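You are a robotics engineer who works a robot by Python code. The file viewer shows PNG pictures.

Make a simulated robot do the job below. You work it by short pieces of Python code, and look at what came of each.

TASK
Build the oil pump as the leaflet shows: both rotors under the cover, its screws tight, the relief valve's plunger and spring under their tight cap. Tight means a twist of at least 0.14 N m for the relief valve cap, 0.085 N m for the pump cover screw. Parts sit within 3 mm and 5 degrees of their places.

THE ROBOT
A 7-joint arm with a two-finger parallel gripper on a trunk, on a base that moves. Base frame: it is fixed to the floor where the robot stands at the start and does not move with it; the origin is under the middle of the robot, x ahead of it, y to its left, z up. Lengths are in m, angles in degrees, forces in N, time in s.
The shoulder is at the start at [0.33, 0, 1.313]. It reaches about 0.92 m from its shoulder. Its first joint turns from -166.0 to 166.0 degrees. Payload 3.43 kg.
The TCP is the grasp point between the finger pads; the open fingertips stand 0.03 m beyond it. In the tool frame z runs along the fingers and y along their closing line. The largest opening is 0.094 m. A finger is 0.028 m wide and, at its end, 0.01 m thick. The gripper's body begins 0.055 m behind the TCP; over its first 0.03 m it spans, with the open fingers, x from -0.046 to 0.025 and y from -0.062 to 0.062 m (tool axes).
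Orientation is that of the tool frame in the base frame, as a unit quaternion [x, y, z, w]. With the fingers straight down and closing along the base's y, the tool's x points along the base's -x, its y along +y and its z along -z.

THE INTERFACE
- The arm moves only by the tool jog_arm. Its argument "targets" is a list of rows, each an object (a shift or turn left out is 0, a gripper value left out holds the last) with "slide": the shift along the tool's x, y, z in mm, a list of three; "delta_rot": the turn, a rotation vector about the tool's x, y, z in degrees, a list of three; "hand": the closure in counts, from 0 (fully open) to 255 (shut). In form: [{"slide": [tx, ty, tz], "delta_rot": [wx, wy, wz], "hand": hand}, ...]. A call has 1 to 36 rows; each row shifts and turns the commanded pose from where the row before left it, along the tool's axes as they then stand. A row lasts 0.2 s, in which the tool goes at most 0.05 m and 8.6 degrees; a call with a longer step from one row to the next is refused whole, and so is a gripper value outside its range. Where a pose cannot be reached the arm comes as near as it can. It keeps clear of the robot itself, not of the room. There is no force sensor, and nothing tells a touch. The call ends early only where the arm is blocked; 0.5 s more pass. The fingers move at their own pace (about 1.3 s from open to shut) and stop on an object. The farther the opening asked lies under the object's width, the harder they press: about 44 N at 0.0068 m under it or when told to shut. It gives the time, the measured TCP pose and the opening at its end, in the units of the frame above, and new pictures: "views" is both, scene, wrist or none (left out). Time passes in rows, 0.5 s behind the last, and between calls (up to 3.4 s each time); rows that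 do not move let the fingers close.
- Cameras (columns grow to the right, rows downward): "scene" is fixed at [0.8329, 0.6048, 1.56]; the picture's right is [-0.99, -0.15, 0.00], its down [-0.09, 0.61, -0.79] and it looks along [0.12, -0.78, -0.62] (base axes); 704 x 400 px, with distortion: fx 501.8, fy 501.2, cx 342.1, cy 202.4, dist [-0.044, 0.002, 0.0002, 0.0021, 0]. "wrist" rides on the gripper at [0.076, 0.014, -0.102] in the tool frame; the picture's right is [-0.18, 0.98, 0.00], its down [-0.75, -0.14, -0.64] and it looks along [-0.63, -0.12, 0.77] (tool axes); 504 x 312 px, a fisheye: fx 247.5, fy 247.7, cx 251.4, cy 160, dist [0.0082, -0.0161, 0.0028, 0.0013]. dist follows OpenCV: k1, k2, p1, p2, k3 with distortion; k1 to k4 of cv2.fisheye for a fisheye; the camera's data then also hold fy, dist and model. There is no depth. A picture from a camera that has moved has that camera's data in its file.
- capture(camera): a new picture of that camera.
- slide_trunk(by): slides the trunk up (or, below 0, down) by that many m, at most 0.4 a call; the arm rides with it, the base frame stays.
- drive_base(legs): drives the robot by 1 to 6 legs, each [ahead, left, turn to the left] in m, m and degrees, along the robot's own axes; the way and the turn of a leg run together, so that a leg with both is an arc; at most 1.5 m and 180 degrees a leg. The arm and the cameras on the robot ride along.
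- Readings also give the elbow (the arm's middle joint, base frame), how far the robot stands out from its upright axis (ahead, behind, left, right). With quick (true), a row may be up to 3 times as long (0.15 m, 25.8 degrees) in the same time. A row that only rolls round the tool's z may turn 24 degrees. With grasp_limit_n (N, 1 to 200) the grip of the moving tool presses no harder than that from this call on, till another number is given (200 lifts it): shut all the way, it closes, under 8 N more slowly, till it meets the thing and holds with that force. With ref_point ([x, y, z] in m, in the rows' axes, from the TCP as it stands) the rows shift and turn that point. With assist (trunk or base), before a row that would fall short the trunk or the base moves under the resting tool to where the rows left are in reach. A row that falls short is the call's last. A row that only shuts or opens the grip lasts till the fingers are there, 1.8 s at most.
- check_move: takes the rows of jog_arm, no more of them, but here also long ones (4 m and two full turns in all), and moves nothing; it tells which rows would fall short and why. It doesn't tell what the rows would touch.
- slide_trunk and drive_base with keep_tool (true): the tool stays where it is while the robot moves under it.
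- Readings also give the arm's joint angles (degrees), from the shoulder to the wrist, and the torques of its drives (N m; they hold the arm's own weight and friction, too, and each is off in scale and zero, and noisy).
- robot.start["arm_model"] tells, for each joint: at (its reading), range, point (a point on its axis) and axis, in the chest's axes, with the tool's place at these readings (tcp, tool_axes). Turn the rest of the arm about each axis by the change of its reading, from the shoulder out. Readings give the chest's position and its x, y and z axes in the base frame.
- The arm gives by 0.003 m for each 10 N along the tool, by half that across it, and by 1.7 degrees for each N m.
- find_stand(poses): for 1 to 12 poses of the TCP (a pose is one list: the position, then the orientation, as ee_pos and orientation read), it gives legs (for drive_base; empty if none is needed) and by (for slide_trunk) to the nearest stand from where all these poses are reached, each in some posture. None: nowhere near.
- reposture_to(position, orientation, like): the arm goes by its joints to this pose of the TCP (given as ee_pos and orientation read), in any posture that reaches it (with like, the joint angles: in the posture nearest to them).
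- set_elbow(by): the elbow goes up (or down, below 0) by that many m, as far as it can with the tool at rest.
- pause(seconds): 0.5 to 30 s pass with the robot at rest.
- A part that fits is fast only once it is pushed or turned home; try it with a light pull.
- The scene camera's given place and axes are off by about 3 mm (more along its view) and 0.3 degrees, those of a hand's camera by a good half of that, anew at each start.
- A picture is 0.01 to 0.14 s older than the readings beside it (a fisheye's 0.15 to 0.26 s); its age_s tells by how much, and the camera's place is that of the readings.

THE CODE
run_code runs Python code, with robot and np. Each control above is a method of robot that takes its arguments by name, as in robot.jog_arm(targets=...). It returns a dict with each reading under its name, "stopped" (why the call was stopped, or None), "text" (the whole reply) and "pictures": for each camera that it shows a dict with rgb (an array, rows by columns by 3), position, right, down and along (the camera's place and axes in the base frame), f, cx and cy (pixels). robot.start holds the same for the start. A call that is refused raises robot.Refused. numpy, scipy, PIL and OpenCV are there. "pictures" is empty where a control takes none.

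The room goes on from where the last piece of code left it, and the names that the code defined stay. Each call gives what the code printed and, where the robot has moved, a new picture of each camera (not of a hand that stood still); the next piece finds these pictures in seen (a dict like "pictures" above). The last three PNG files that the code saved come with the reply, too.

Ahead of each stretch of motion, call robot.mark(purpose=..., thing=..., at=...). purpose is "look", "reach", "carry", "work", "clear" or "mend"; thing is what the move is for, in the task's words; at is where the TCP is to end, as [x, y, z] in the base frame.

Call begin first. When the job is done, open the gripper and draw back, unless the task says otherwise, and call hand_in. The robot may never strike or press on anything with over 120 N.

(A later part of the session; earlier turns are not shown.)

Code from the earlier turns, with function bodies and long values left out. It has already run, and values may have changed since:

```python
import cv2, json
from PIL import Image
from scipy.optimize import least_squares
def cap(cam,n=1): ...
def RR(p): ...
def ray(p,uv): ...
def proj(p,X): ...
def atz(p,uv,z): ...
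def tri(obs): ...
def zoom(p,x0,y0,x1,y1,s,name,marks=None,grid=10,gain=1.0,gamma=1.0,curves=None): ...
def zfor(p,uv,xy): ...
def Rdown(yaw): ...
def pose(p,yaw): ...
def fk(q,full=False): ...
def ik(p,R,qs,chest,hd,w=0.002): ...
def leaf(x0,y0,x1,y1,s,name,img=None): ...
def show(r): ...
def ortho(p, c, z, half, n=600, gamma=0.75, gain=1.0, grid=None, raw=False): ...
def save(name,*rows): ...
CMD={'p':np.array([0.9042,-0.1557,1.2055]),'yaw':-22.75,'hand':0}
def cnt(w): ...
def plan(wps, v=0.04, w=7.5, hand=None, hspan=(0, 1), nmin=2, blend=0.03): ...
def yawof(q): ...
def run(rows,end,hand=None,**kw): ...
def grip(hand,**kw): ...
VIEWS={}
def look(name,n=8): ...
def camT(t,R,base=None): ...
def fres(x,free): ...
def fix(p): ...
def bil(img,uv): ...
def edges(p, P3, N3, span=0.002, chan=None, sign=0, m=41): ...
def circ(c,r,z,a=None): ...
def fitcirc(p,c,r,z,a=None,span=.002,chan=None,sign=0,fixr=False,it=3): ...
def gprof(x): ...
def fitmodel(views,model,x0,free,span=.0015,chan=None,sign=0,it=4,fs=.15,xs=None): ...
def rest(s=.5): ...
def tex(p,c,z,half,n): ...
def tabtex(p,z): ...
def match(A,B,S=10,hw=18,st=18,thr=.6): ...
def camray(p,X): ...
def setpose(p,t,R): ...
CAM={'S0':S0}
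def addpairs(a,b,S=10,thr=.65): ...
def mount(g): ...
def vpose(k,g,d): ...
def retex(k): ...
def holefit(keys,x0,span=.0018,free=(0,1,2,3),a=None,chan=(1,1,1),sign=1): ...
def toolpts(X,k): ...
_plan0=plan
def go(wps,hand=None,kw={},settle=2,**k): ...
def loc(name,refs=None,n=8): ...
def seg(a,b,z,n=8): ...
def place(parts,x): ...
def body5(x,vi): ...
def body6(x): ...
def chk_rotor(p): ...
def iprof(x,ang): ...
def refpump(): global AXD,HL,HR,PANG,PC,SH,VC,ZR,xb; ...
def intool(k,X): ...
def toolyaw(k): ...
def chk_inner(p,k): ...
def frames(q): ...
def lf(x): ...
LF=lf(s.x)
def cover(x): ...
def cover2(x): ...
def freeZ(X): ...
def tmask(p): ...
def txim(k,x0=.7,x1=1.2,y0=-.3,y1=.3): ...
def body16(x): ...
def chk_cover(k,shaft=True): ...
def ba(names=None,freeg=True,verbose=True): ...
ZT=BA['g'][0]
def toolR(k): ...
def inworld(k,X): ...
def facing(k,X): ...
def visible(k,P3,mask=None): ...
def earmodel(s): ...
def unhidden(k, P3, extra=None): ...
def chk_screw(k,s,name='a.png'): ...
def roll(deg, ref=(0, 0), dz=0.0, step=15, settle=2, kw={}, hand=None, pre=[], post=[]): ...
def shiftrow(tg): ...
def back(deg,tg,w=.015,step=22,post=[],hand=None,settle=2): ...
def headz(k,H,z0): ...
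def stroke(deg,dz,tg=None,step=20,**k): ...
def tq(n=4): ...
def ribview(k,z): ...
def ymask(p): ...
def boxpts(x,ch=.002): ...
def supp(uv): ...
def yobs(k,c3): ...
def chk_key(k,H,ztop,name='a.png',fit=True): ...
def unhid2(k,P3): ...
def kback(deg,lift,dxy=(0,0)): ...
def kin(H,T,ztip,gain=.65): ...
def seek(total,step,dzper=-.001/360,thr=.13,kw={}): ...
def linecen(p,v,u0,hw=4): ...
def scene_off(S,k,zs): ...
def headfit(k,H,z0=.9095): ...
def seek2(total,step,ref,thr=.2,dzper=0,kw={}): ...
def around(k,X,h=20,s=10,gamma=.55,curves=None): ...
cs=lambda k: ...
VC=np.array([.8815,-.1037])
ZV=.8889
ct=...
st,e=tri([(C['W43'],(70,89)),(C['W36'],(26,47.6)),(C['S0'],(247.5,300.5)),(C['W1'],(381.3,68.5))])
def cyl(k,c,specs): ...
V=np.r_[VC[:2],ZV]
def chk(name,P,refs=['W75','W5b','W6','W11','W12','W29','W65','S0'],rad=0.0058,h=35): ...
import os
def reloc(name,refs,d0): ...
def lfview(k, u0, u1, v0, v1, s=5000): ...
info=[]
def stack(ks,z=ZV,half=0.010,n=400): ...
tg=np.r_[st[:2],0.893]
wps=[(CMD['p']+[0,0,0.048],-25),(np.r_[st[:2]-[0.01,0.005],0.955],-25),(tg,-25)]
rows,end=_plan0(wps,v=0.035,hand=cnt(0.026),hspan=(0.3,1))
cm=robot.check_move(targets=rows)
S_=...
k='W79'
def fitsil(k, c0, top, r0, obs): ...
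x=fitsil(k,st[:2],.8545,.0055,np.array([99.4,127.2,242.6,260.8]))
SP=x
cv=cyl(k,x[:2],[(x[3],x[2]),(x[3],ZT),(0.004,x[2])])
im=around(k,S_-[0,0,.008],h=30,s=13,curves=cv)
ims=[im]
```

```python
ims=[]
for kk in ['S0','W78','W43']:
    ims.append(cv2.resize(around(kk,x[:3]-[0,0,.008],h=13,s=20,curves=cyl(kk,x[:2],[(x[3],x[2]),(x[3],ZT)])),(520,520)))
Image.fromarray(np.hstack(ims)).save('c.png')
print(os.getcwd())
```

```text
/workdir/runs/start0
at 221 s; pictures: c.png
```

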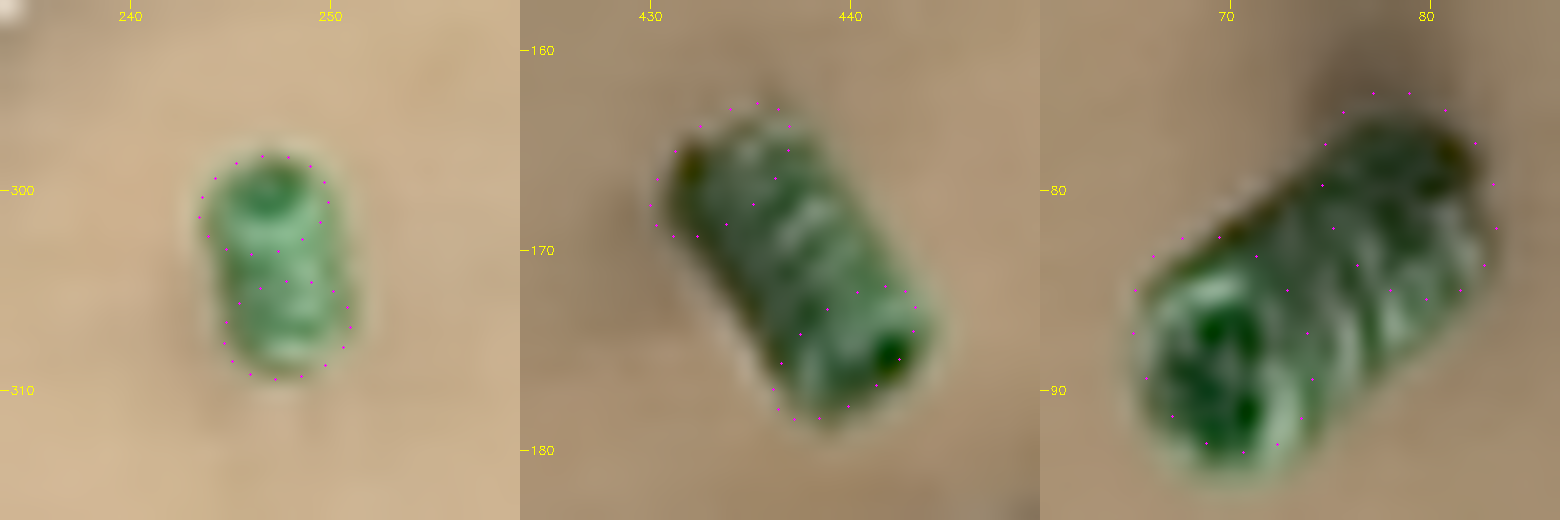

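```python
off=Rdown(CMD['yaw']).apply([-0.0024,0.0005,0])*0.75
tg=CMD['p']+off+[0,0,-0.0165]
r=go([(tg,-25)],hand=cnt(0.020),v=0.007,settle=3)
loc('W80',['W79','W41','W43','W11','W1','S0']);k='W80'
print(intool(k,SP[:3])*1000)
cv=cyl(k,SP[:2],[(SP[3],SP[2]),(SP[3],ZT)])
im=around(k,SP[:3]-[0,0,.008],h=30,s=13,curves=cv);im2=around(k,SP[:3]-[0,0,.008],h=30,s=13)
Image.fromarray(np.hstack([im,im2])).save('a.png')
```

```text
t 222.3 stopped None cmd [1.0983 0.0353 0.8765] -25.0 err mm [-1.4 -0.8  0.2] yaw -25.07 tilt [ 0.2  -0.16] w 0.02 
   q [-77.2, 72.5, 103.4, 64.6, -79.2, -70.6, 11.0] tq [-0.01, 23.26, -7.38, 0.76, -0.85, 0.06, 0.04] chest [0.5697, -0.1297, 1.3162]
W80 cam in cmd tool [  78.23   13.31 -102.3 ] along [-0.6329 -0.1175  0.7653] right [-0.1844  0.9828 -0.0015]
  W80 dev mm [-0.87 -1.75 -0.79] deg [-0.12 -0.09 -0.01] sd [0.09 0.08 0.06]
  median resid 0.312 n 349
[-0.3349  1.8317 22.9841]
at 222 s; pictures: scene, wrist, a.png
```

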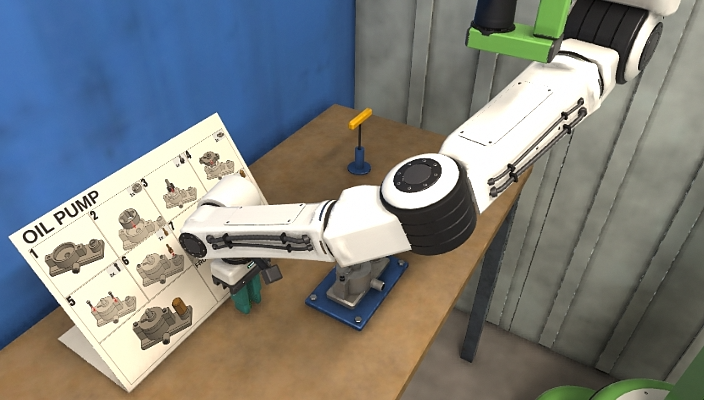

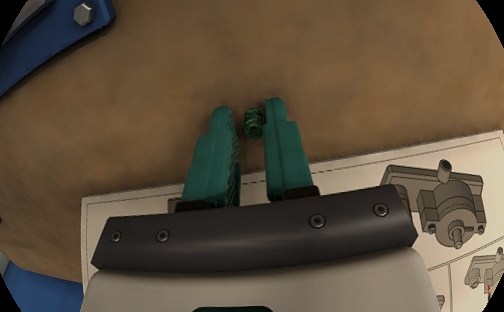

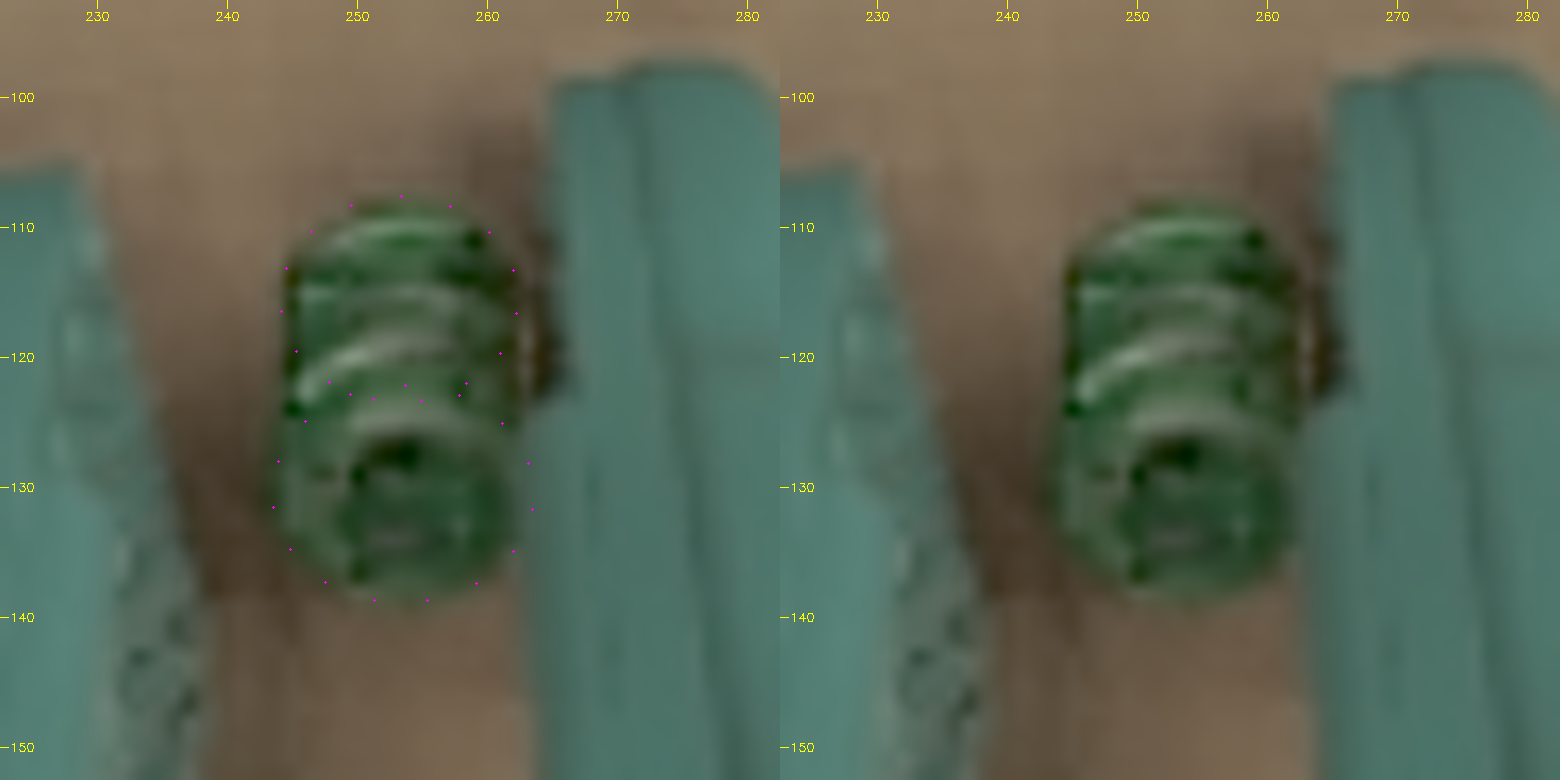

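```python
tg=CMD['p']+Rdown(CMD['yaw']).apply([0,0.0013,0])
r=run([shiftrow(tg),{'hand':255},{}],np.r_[tg,-25],255,grasp_limit_n=14)
loc('W81',['W80','W79','W41','W43','W11','W1','S0']);k='W81'
print(intool(k,SP[:3])*1000)
cv=cyl(k,SP[:2],[(SP[3],SP[2]),(SP[3],ZT)])
im=around(k,SP[:3]-[0,0,.008],h=30,s=13,curves=cv);im2=around(k,SP[:3]-[0,0,.008],h=30,s=13)
Image.fromarray(np.hstack([im,im2])).save('a.png')
```

```text
t 224.0 stopped None cmd [1.0988 0.0365 0.8765] -25.0 err mm [0.1 0.4 0.3] yaw -25.07 tilt [ 0.2  -0.16] w 0.0111 
   q [-77.2, 72.4, 103.3, 64.0, -79.3, -70.6, 11.5] tq [0.12, 22.74, -7.0, 0.57, -0.86, 0.06, 0.06] chest [0.5697, -0.1296, 1.3162]
W81 cam in cmd tool [  77.08   14.76 -103.1 ] along [-0.6334 -0.1185  0.7647] right [-0.183   0.983   0.0008]
  W81 dev mm [-0.39 -0.79 -1.15] deg [-0.13 -0.05 -0.  ] sd [0.07 0.06 0.04]
  median resid 0.266 n 498
[-0.3248 -0.5394 22.6283]
at 224 s; pictures: scene, wrist, a.png
```

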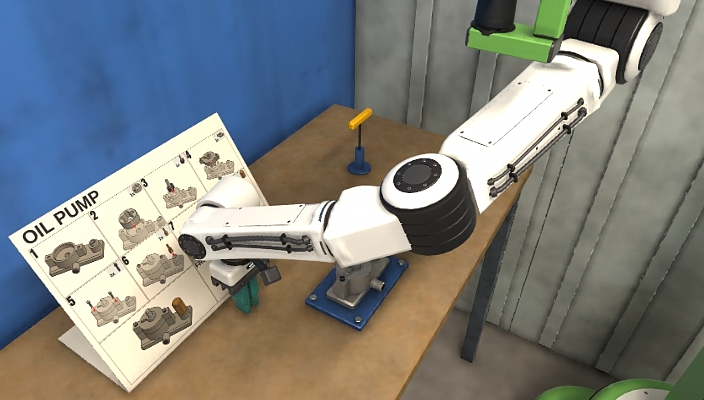

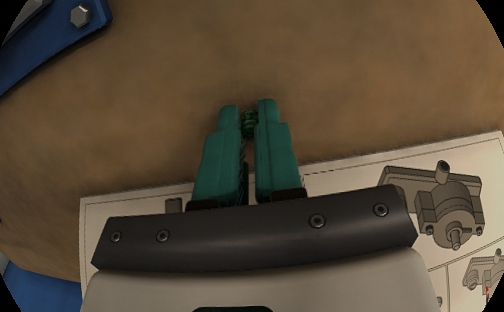

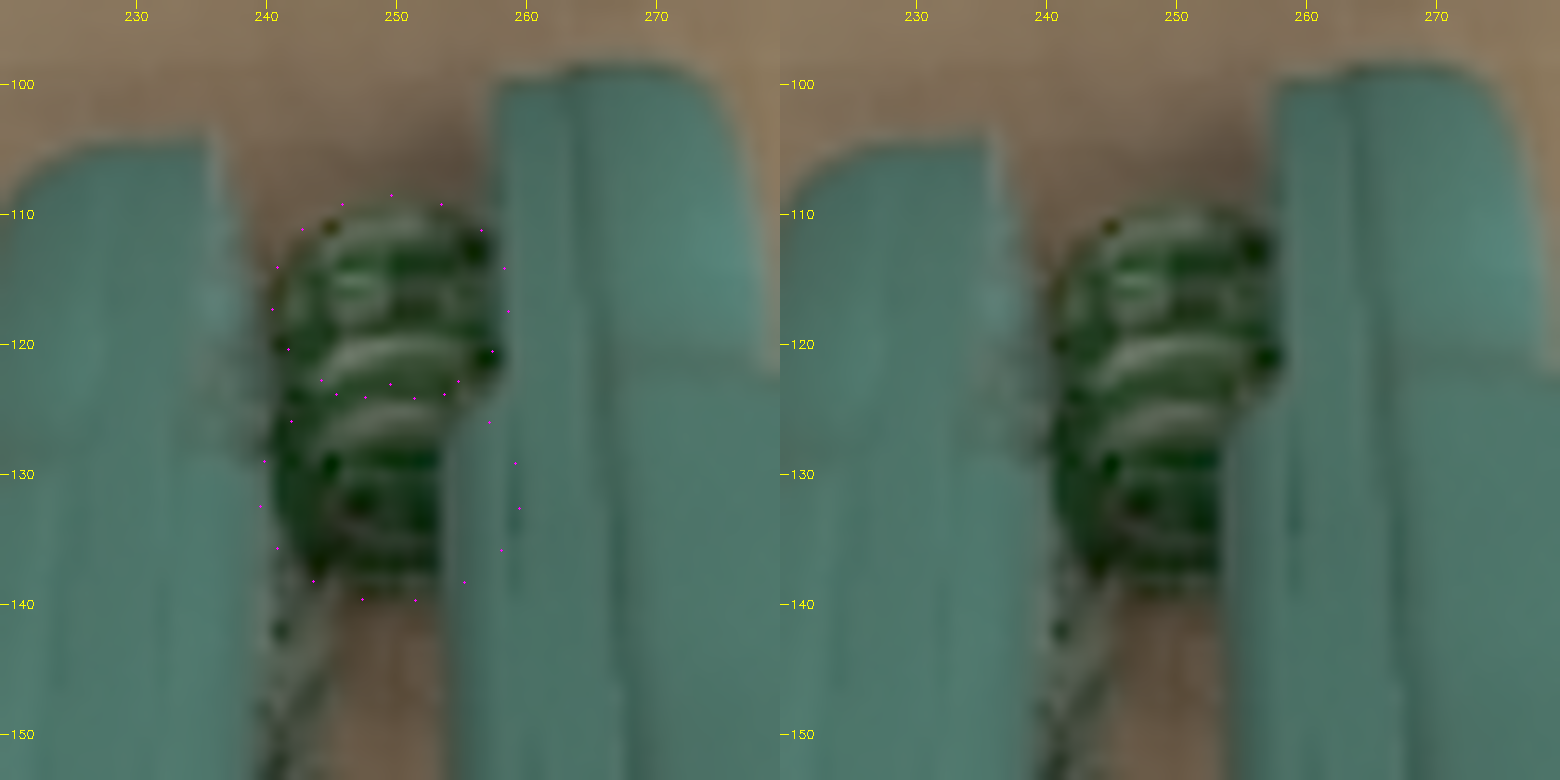

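```python
SB=np.array([-0.5,-0.1,40.1])/1000
ST=np.r_[VC[:2]+Rdown(-25).apply([-0.0004,0.0002,0])[:2],0.9098]
tg=np.r_[ST[:2]+[0.0003,-0.0006],0.955]
robot.mark(purpose='carry',thing='relief valve spring',at=[float(tg[0]),float(tg[1]),0.929])
wps=[(CMD['p']+[-0.005,-0.003,0.10],-25),(tg+[0,0,0.03],-25),(tg,-25)]
rows,end=_plan0(wps,v=0.035)
cm=robot.check_move(targets=rows);print(len(rows),cm['text'][:300])
def chk2(name,P,T,refs,rad,h=30):
    loc(name,refs);k=name
    pb=inworld(k,P)
    print('target in tool',intool(k,T)*1000,'part bottom - target',(pb-T)*1000)
    cv=cyl(k,VC[:2],[(0.0065,ZV),(0.014,0.882)])+cyl(k,ST[:2],[(0.003,ST[2])])
    im=around(k,V+[0,0,.008],h=h,s=int(390/h),curves=cv+cyl(k,pb[:2],[(rad,pb[2])]))
    im2=around(k,V+[0,0,.008],h=h,s=int(390/h))
    Image.fromarray(np.hstack([im,im2])).save('a.png')
RF=['W78','W76','W75','W5b','W6','W11','W12','W29','S0']
if 'every row is in reach' in cm['text']:
    r=run(rows+[{},{},{}],end)
    chk2('W82',SB,ST,RF,0.0057)
```

```text
12 every row is in reach
t 227.1 stopped None cmd [ 0.8822 -0.1043  0.955 ] -25.0 err mm [-1.1  1.5  1.7] yaw -25.07 tilt [ 0.2  -0.16] w 0.0111 
   q [-89.9, 78.7, 109.8, 123.2, -69.4, -80.0, -34.8] tq [0.32, 15.42, -7.02, 1.63, -0.95, 0.01, 0.13] chest [0.5699, -0.1285, 1.3165]
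W82 cam in cmd tool [  78.68   15.05 -104.5 ] along [-0.6328 -0.1184  0.7652] right [-0.1839  0.9829 -0.0001]
  W82 dev mm [-0.98  1.05  0.24] deg [-0.14 -0.13 -0.01] sd [0.05 0.05 0.02]
  median resid 0.238 n 1608
target in tool [-0.6639 -0.0643 45.4425] part bottom - target [-0.1755  0.0498  5.342 ]
at 227 s; pictures: scene, wrist, a.png
```

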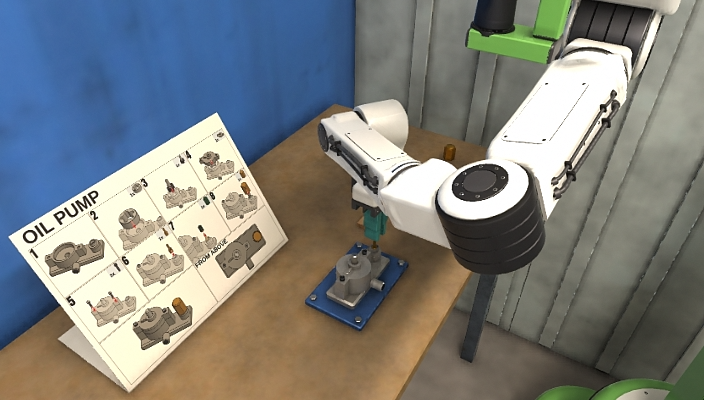

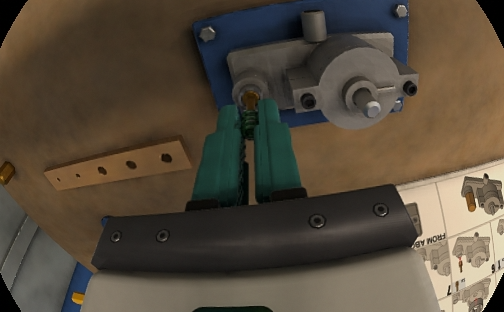

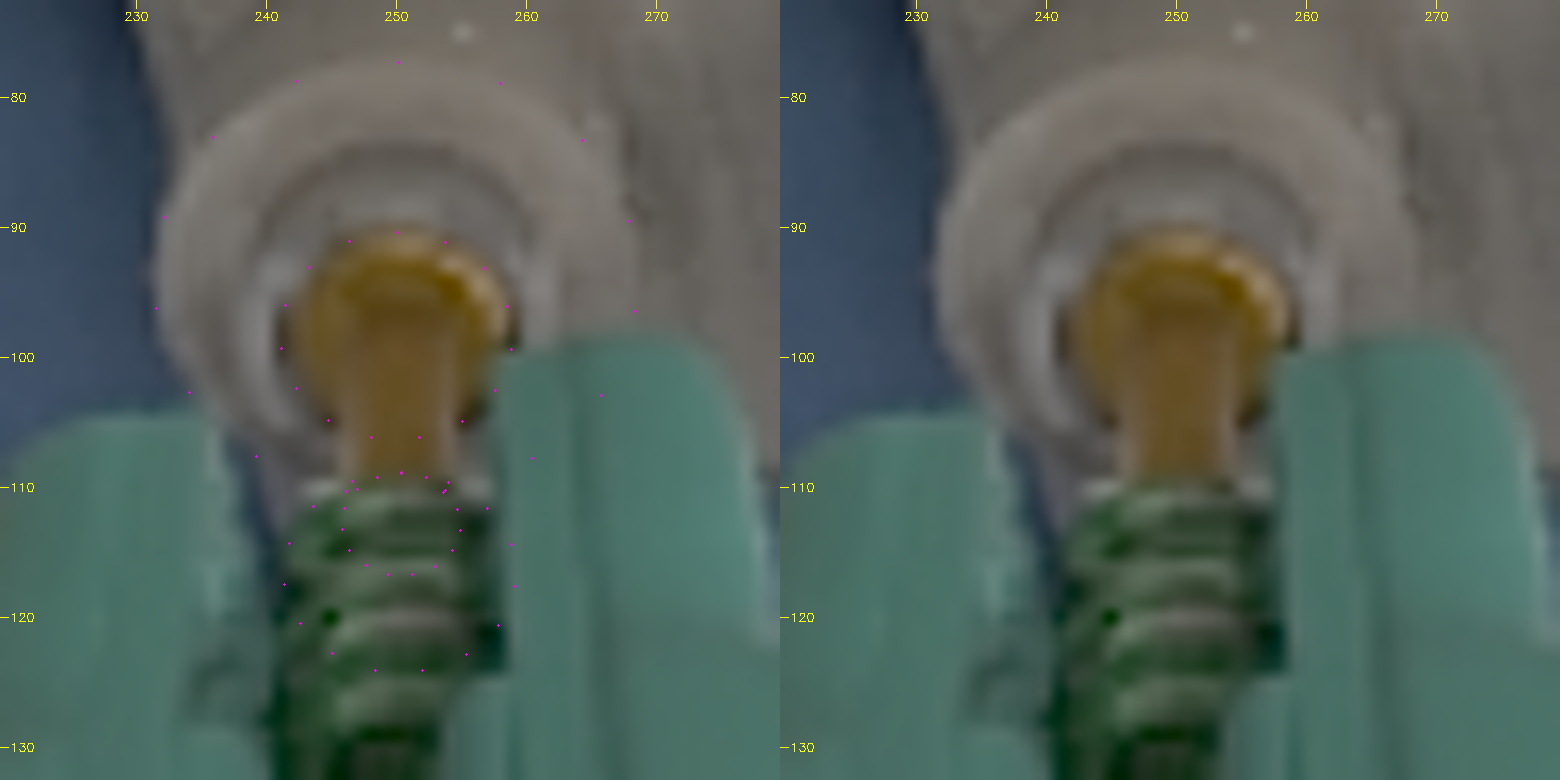

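```python
eu=(LF[1]-LF[0]);eu/=np.linalg.norm(eu);ev=LF[3]-LF[0];ev/=np.linalg.norm(ev)
def best(u,v):
    X=LF[0]+u*eu+v*ev;out=[]
    for k in CAM:
        p=proj(CAM[k],X)
        if k=='S0': pass
        elif not(5<p[0]<499 and 5<p[1]<307) or (p[1]>180 and 85<p[0]<425) or (X-CAM[k]['position'])@CAM[k]['along']<0: continue
        a=np.linalg.norm(proj(CAM[k],X+eu*.001)-p);b=np.linalg.norm(proj(CAM[k],X+ev*.001)-p)
        out.append((round(a*b,2),k,np.round(p).astype(int).tolist(),round(a,2),round(b,2)))
    return sorted(out)[::-1][:10]
b7=best(.262,.187);b8=best(.393,.174);print(b7);print(b8)
r1=np.hstack([lfview(q[1],0.232,0.292,0.14,0.21,5000) for q in b7[:5]])
r2=np.hstack([lfview(q[1],0.363,0.423,0.13,0.20,5000) for q in b8[:5]])
w=min(r1.shape[1],r2.shape[1])
Image.fromarray(np.vstack([r1[:,:w],r2[:,:w]])).save('b.png')
sc=setpose(cap('scene',12),CAM['S0']['position'],RR(CAM['S0']));CAM_S=sc
c_=np.round(proj(sc,V+[0,0,.012])).astype(int)
cv=[proj(sc,circ(VC[:2],r_,z)[0][::8]) for r_,z in [(0.009,ZV),(0.003,ST[2])]]
Image.fromarray(np.hstack([zoom(sc,c_[0]-18,c_[1]-18,c_[0]+18,c_[1]+18,20,None,gamma=.7,curves=cv),zoom(sc,c_[0]-18,c_[1]-18,c_[0]+18,c_[1]+18,20,None,gamma=.7)])).save('c.png')
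```

```text
[(np.float64(0.75), 'W52', [6, 27], np.float64(0.89), np.float64(0.84)), (np.float64(0.74), 'W51', [8, 25], np.float64(0.89), np.float64(0.83)), (np.float64(0.73), 'W50', [8, 25], np.float64(0.88), np.float64(0.83)), (np.float64(0.68), 'W63', [7, 65], np.float64(0.83), np.float64(0.82)), (np.float64(0.68), 'W60', [7, 65], np.float64(0.83), np.float64(0.82)), (np.float64(0.68), 'W57', [7, 63], np.float64(0.83), np.float64(0.82)), (np.float64(0.67), 'W62', [11, 63], np.float64(0.83), np.float64(0.81)), (np.float64(0.67), 'W59', [10, 62], np.float64(0.83), np.float64(0.81)), (np.float64(0.67), 'W56', [11, 60], np.float64(0.83), np.float64(0.81)), (np.float64(0.5), 'W19', [60, 260], np.float64(0.69), np.float64(0.73))]
[(np.float64(0.94), 'W3', [426, 298], np.float64(0.72), np.float64(1.3)), (np.float64(0.73), 'W38', [480, 223], np.float64(0.88), np.float64(0.83)), (np.float64(0.63), 'W53', [29, 142], np.float64(0.79), np.float64(0.8)), (np.float64(0.31), 'W14', [427, 265], np.float64(0.32), np.float64(0.98)), (np.float64(0.26), 'W1', [320, 150], np.float64(0.52), np.float64(0.5)), (np.float64(0.24), 'W15', [446, 305], np.float64(0.22), np.float64(1.09)), (np.float64(0.2), 'S0', [249, 196], np.float64(0.41), np.float64(0.49))]
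at 227 s; pictures: b.png, c.png
```

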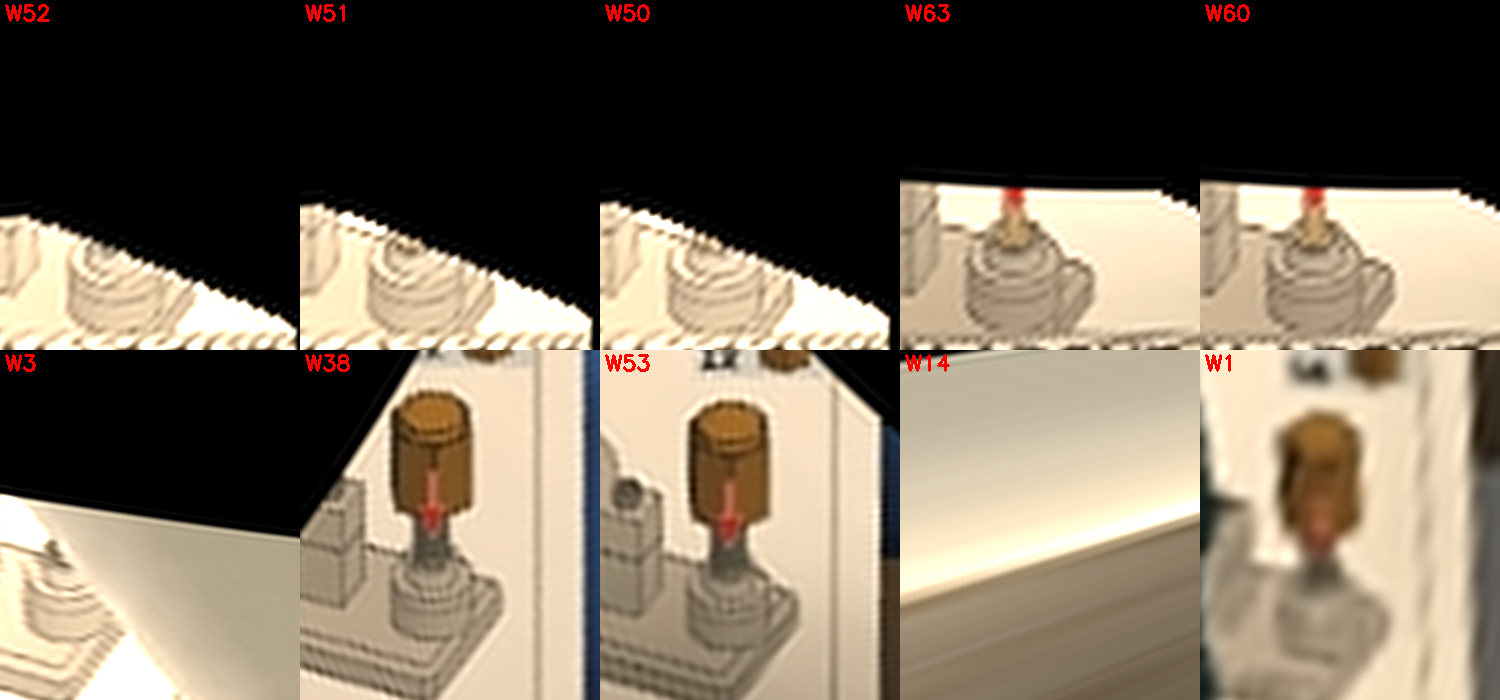

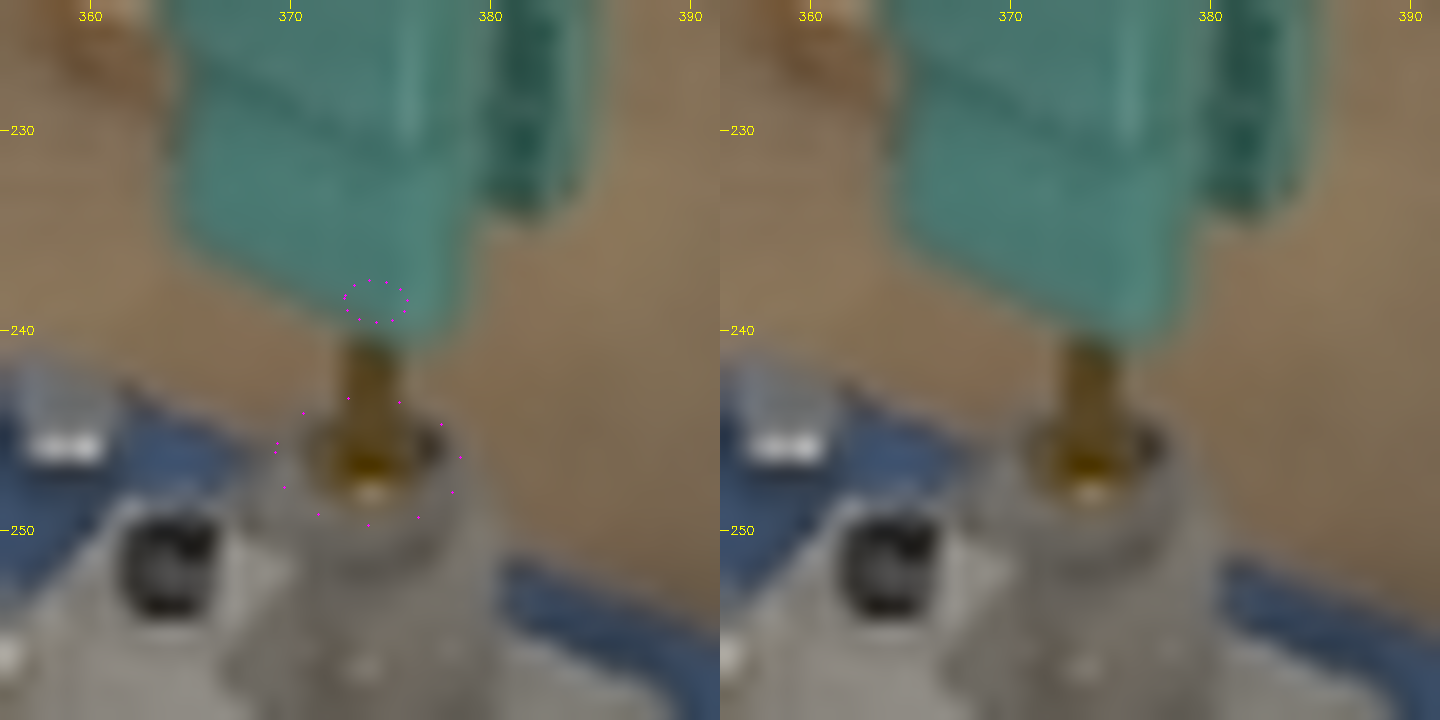

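```python
def lfraw(k,u0,u1,v0,v1,s):
    us=np.arange(u0,u1,1/s);vs=np.arange(v0,v1,1/s);U,Vv=np.meshgrid(us,vs)
    X=LF[0]+U.ravel()[:,None]*eu+Vv.ravel()[:,None]*ev
    uv=proj(CAM[k],X).astype(np.float32)
    return cv2.remap(CAM[k]['f32'].astype(np.float32),uv[:,0].reshape(U.shape),uv[:,1].reshape(U.shape),cv2.INTER_LANCZOS4)
def stk(ks,box,s=16000):
    ims=[lfraw(k,*box,s) for k in ks];ref=ims[0].mean(2);out=[ims[0]]
    h,w=ref.shape;m=np.zeros((h,w),np.uint8);m[int(h*.42):int(h*.9),int(w*.1):int(w*.9)]=255
    for im in ims[1:]:
        Wm=np.eye(2,3,dtype=np.float32)
        try:
            cc,Wm=cv2.findTransformECC(ref,im.mean(2),Wm,cv2.MOTION_TRANSLATION,(3,100,1e-6),m,15)
            out.append(cv2.warpAffine(im,Wm,(w,h),flags=cv2.INTER_LINEAR|cv2.WARP_INVERSE_MAP)*ims[0][m>0].mean()/im[m>0].mean())
        except Exception as e: print('ecc fail')
    o=np.mean(out,0);return np.clip((o/np.percentile(o,92))**1.3*245,0,255).astype(np.uint8)
a=stk(['W62','W59','W56','W63','W60','W57'],(0.238,0.272,0.165,0.21))
a2=stk(['W19'],(0.240,0.274,0.165,0.21))
b=stk(['W38'],(0.372,0.406,0.148,0.193))
hh=min(a.shape[0],b.shape[0],a2.shape[0])
Image.fromarray(np.hstack([a[:hh],a2[:hh],b[:hh]])).save('b.png')
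```

```text
code125:15: RuntimeWarning: invalid value encountered in power
  o=np.mean(out,0);return np.clip((o/np.percentile(o,92))**1.3*245,0,255).astype(np.uint8)
code125:15: RuntimeWarning: invalid value encountered in cast
  o=np.mean(out,0);return np.clip((o/np.percentile(o,92))**1.3*245,0,255).astype(np.uint8)
at 227 s; pictures: b.png
```

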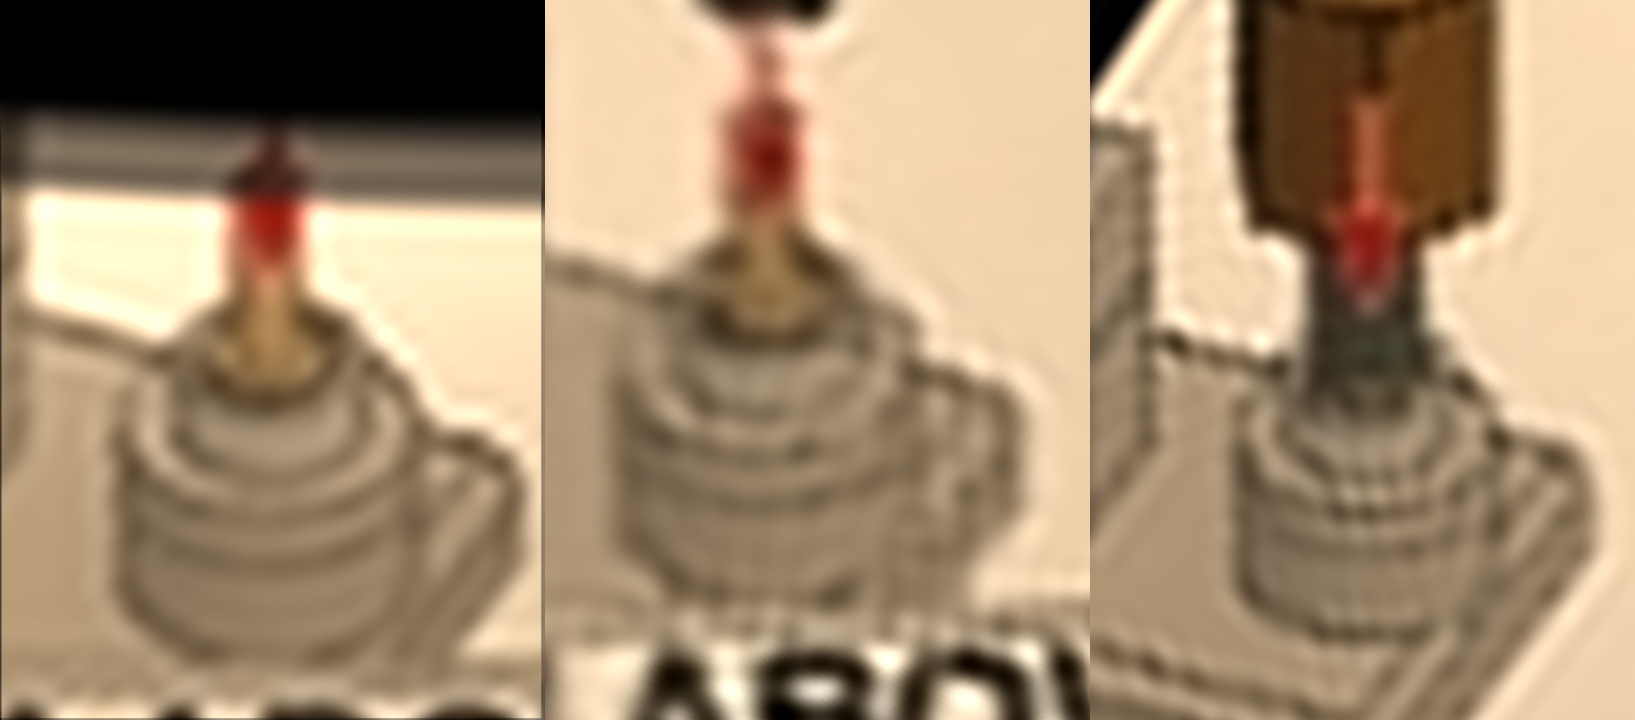

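```python
r=go([(CMD['p']+[0,0,-0.011],-25)],v=0.0035,settle=2)
chk2('W83',SB,ST,['W82']+RF,0.0057)
```

```text
t 228.6 stopped None cmd [ 0.8822 -0.1043  0.944 ] -25.0 err mm [-1.2  0.7  0.4] yaw -25.07 tilt [ 0.2  -0.16] w 0.0111 
   q [-89.8, 77.8, 111.0, 122.2, -68.0, -79.3, -34.4] tq [0.23, 15.51, -6.87, 1.91, -0.92, -0.01, 0.07] chest [0.5699, -0.1285, 1.3164]
W83 cam in cmd tool [  79.27   14.66 -102.7 ] along [-0.6324 -0.1173  0.7657] right [-0.1837  0.9829 -0.001 ]
  W83 dev mm [-0.54  0.63  0.17] deg [-0.15 -0.11 -0.03] sd [0.04 0.05 0.02]
  median resid 0.236 n 1685
target in tool [-0.1335  0.1342 34.3683] part bottom - target [ 0.2441 -0.3823 -5.7303]
at 229 s; pictures: scene, wrist, a.png
```

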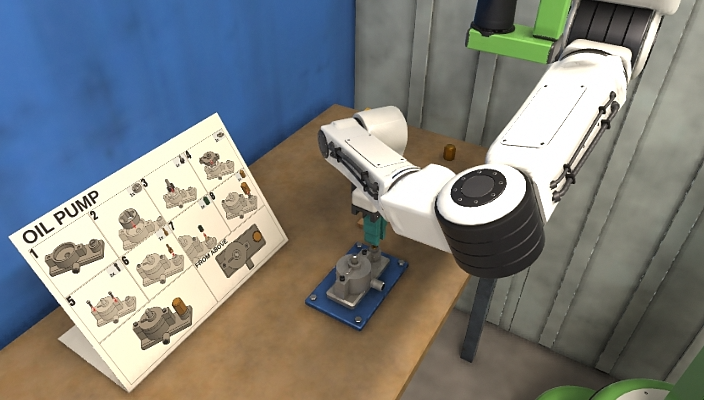

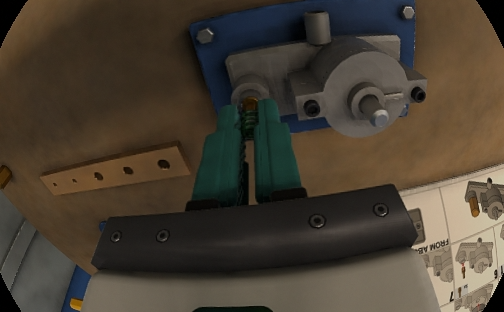

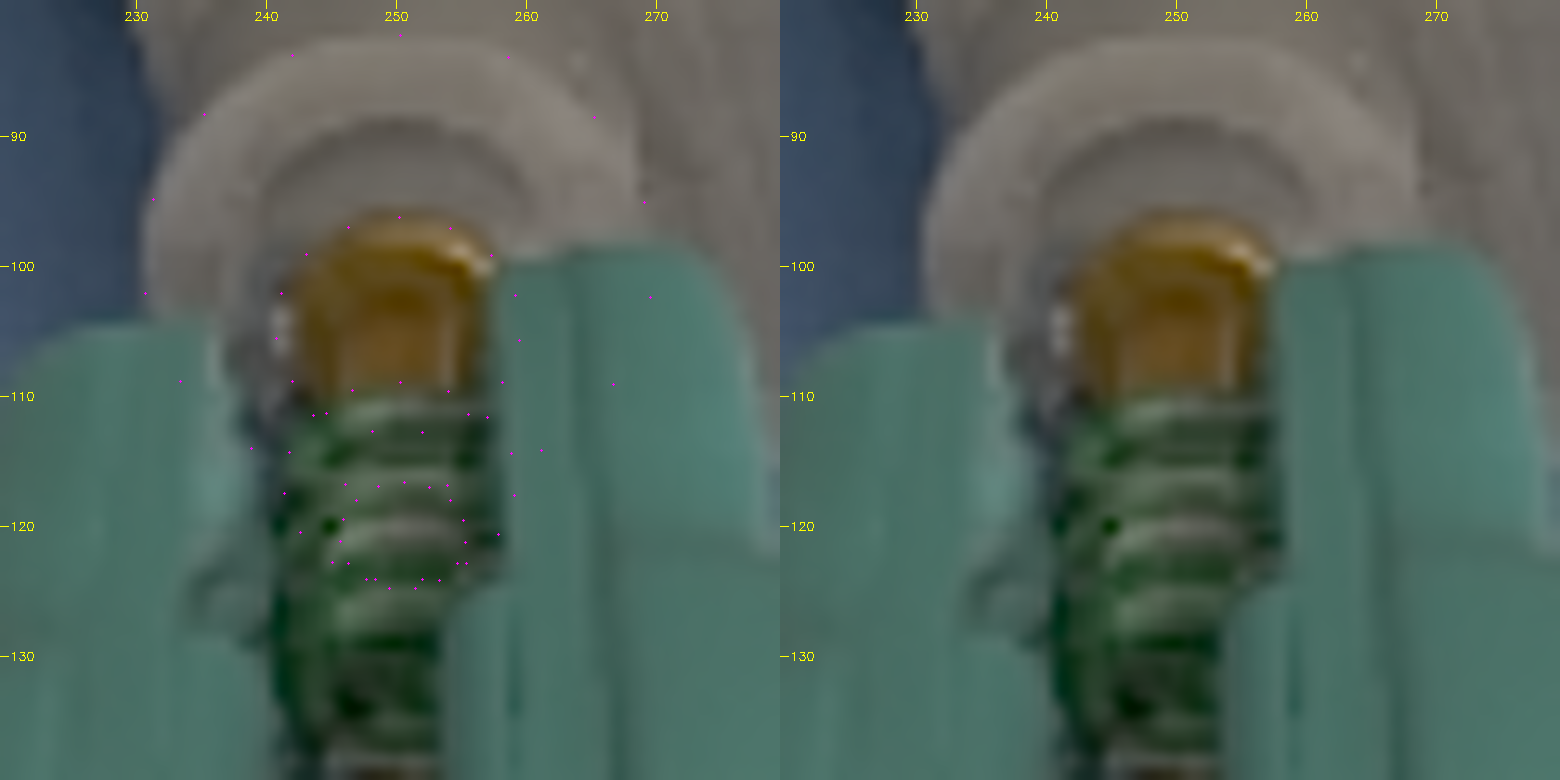

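```python
r=go([(CMD['p']+[-0.0003,0.0004,-0.0153],-25)],v=0.004,settle=2)
chk2('W84',SB,ST,['W83','W82']+RF,0.0057)
print('spring bottom z',inworld('W84',SB)[2],'vs neck',ZV)
```

```text
t 230.3 stopped None cmd [ 0.8819 -0.1039  0.9287] -25.0 err mm [-1.   0.4  2.6] yaw -25.07 tilt [ 0.11 -0.02] w 0.0111 
   q [-89.8, 76.5, 112.4, 121.0, -66.4, -78.5, -34.0] tq [0.28, 15.35, -5.91, 1.87, -0.57, 0.15, 0.05] chest [0.5698, -0.1284, 1.3165]
W84 cam in cmd tool [  77.16   16.53 -103.1 ] along [-0.6329 -0.1183  0.7651] right [-0.1827  0.9831  0.0009]
  W84 dev mm [-0.5   0.01  0.66] deg [-0.17 -0.09 -0.01] sd [0.04 0.05 0.02]
  median resid 0.238 n 1489
target in tool [-0.3169  0.4268 19.5559] part bottom - target [ -0.024   -0.6168 -20.5424]
spring bottom z 0.8892576332532092 vs neck 0.8889
at 230 s; pictures: scene, wrist, a.png
```

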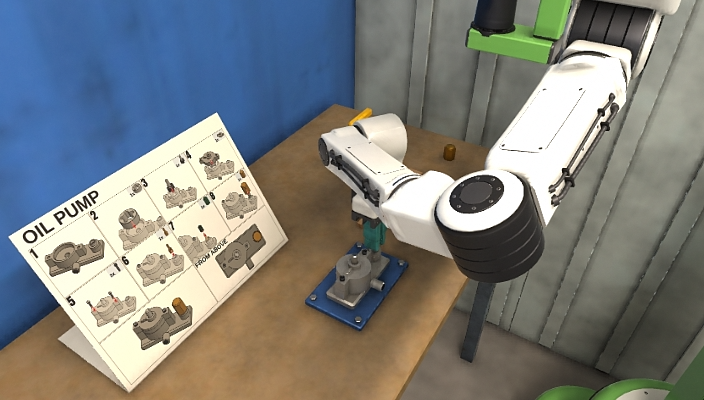

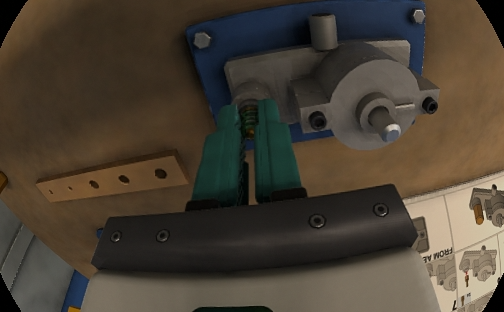

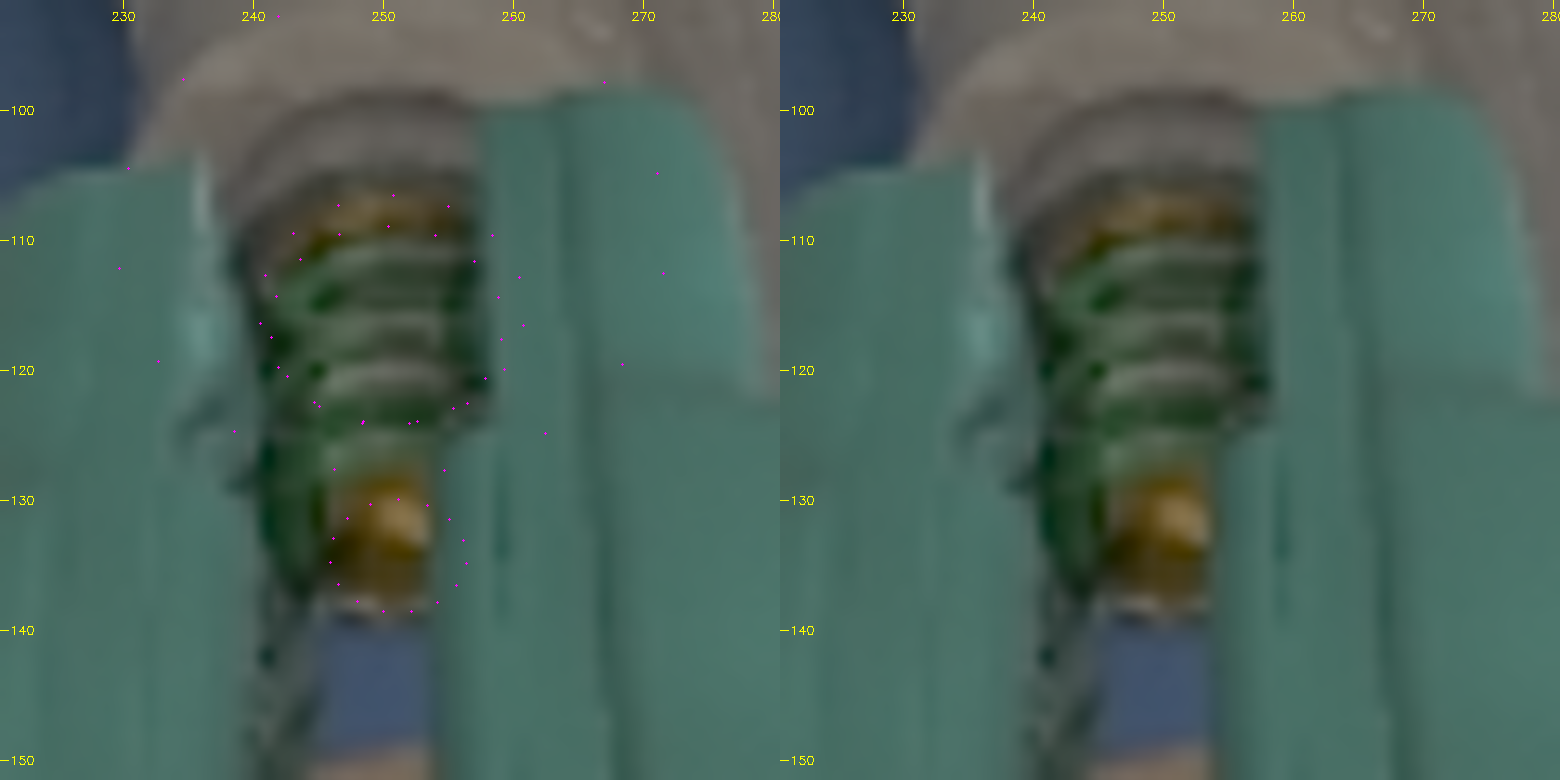

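```python
robot.mark(purpose='clear',thing='relief valve spring',at=[float(x) for x in CMD['p']])
r=grip(cnt(0.024),grasp_limit_n=200)
loc('W85',['W84','W83','W82']+RF);k='W85'
im=around(k,V+[0,0,.008],h=30,s=13,curves=cyl(k,VC[:2],[(0.0057,ZV+.0005),(0.0057,ZV+0.018),(0.014,0.882)]));im2=around(k,V+[0,0,.008],h=30,s=13)
Image.fromarray(np.hstack([im,im2])).save('a.png')
Cc=np.r_[ct[:2],0.852];out=[]
for kk in CAM:
    p=proj(CAM[kk],Cc);d=CAM[kk]['position']-Cc
    if kk!='S0' and (not(10<p[0]<494 and 10<p[1]<302) or (p[1]>185 and 85<p[0]<425) or (-d)@CAM[kk]['along']<0): continue
    out.append((round(np.linalg.norm(d)*1000),kk,np.round(p).astype(int).tolist(),round(np.degrees(np.arctan2(np.hypot(d[0],d[1]),d[2]))),round(np.degrees(np.arctan2(d[1],d[0])))))
for o in sorted(out): print(o)
```

```text
t 231.1 stopped None cmd [ 0.8819 -0.1039  0.9287] -25.0 err mm [-1.  -0.1  0.5] yaw -25.07 tilt [ 0.11 -0.02] w 0.0242 
   q [-89.8, 76.4, 112.5, 120.9, -66.3, -78.4, -34.0] tq [0.18, 15.79, -7.12, 2.37, -0.89, 0.03, 0.03] chest [0.57, -0.1285, 1.3164]
W85 cam in cmd tool [  77.56   15.02 -102.7 ] along [-0.6328 -0.1178  0.7653] right [-0.1832  0.983  -0.0001]
  W85 dev mm [-0.4  -0.05 -0.75] deg [-0.17 -0.06 -0.01] sd [0.04 0.04 0.02]
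  median resid 0.247 n 1659
(409, 'W46', [161, 178], 48, 30)
(417, 'W49', [166, 178], 48, 29)
(577, 'W66', [15, 156], 63, 78)
(579, 'W65', [17, 155], 63, 78)
(589, 'W67', [45, 190], 64, 77)
(600, 'W68', [79, 217], 64, 76)
(622, 'W1', [70, 77], 44, 75)
(802, 'W0', [39, 131], 56, 104)
(1336, 'S0', [449, 152], 58, 85)
at 231 s; pictures: scene, wrist, a.png
```

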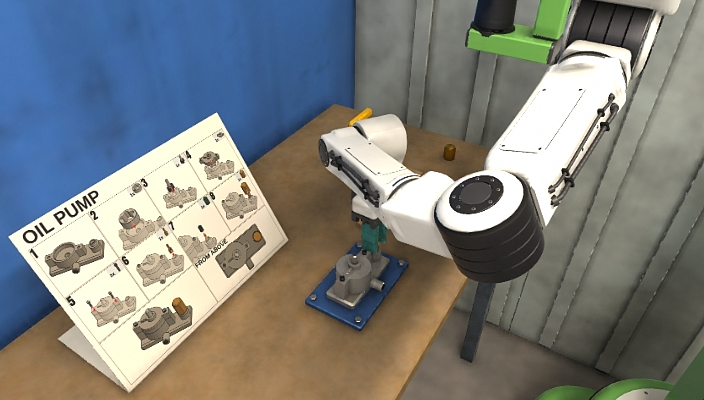

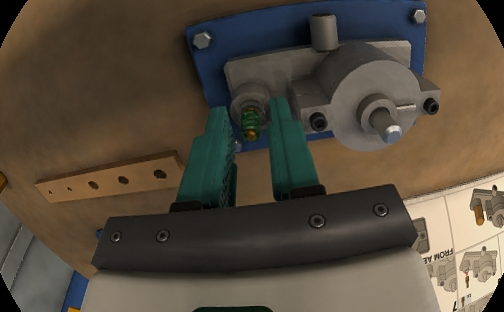

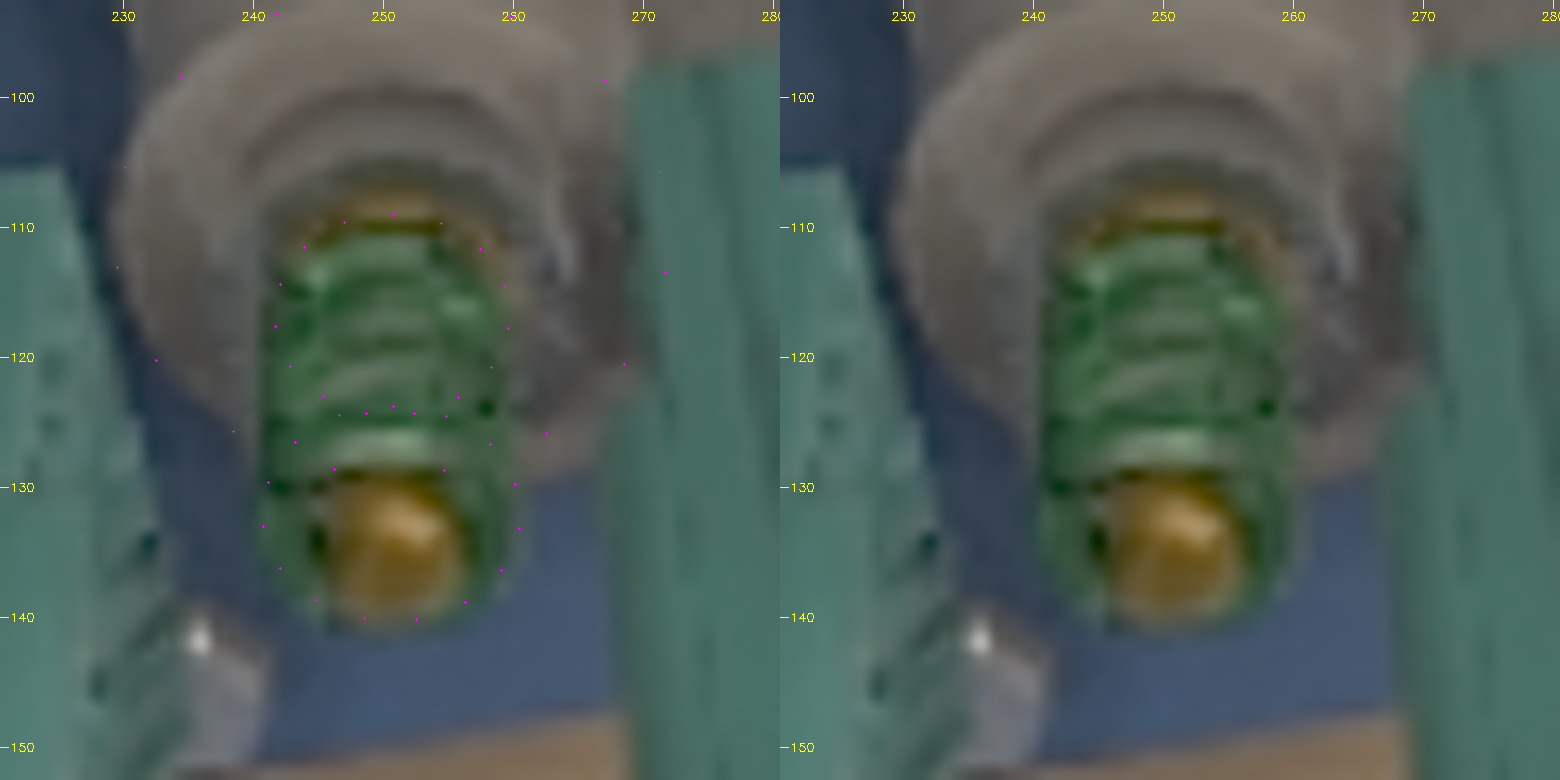

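```python
def hexpts(c,af,ang,z,n=6):
    R=af/2/np.cos(np.pi/6);a=np.radians(ang+30+60*np.arange(7))
    P=np.c_[c[0]+R*np.cos(a),c[1]+R*np.sin(a),np.full(7,z)]
    return np.vstack([P[i]+(P[i+1]-P[i])*t for i in range(6) for t in np.linspace(0,1,n,endpoint=False)])
ims=[]
for kk,h in [('W46',16),('W49',16),('W69',16),('W72',22),('W74',22),('W65',14),('W1',14),('S0',12)]:
    try:
        a=around(kk,Cc,h=h,s=int(400/h/2)+1,gamma=.5);a=cv2.resize(a,(400,400));cv2.putText(a,kk,(300,390),0,.7,(255,0,0),2);ims.append(a)
    except Exception as e: print(kk,e);ims.append(np.zeros((400,400,3),np.uint8))
Image.fromarray(np.vstack([np.hstack(ims[:4]),np.hstack(ims[4:])])).save('b.png')
for kk in ['W69','W72','W74']:
    d=CAM[kk]['position']-Cc;print(kk,proj(CAM[kk],Cc),np.degrees(np.arctan2(d[1],d[0])),np.degrees(np.arctan2(np.hypot(d[0],d[1]),d[2])))
```

```text
W69 [162.8474 188.2195] 29.209481170868237 50.05941477612421
W72 [311.5086 188.4006] 118.27879188107696 48.39628378169572
W74 [313.6252 202.6804] 117.7758395574984 51.71389104821167
at 231 s; pictures: b.png
```

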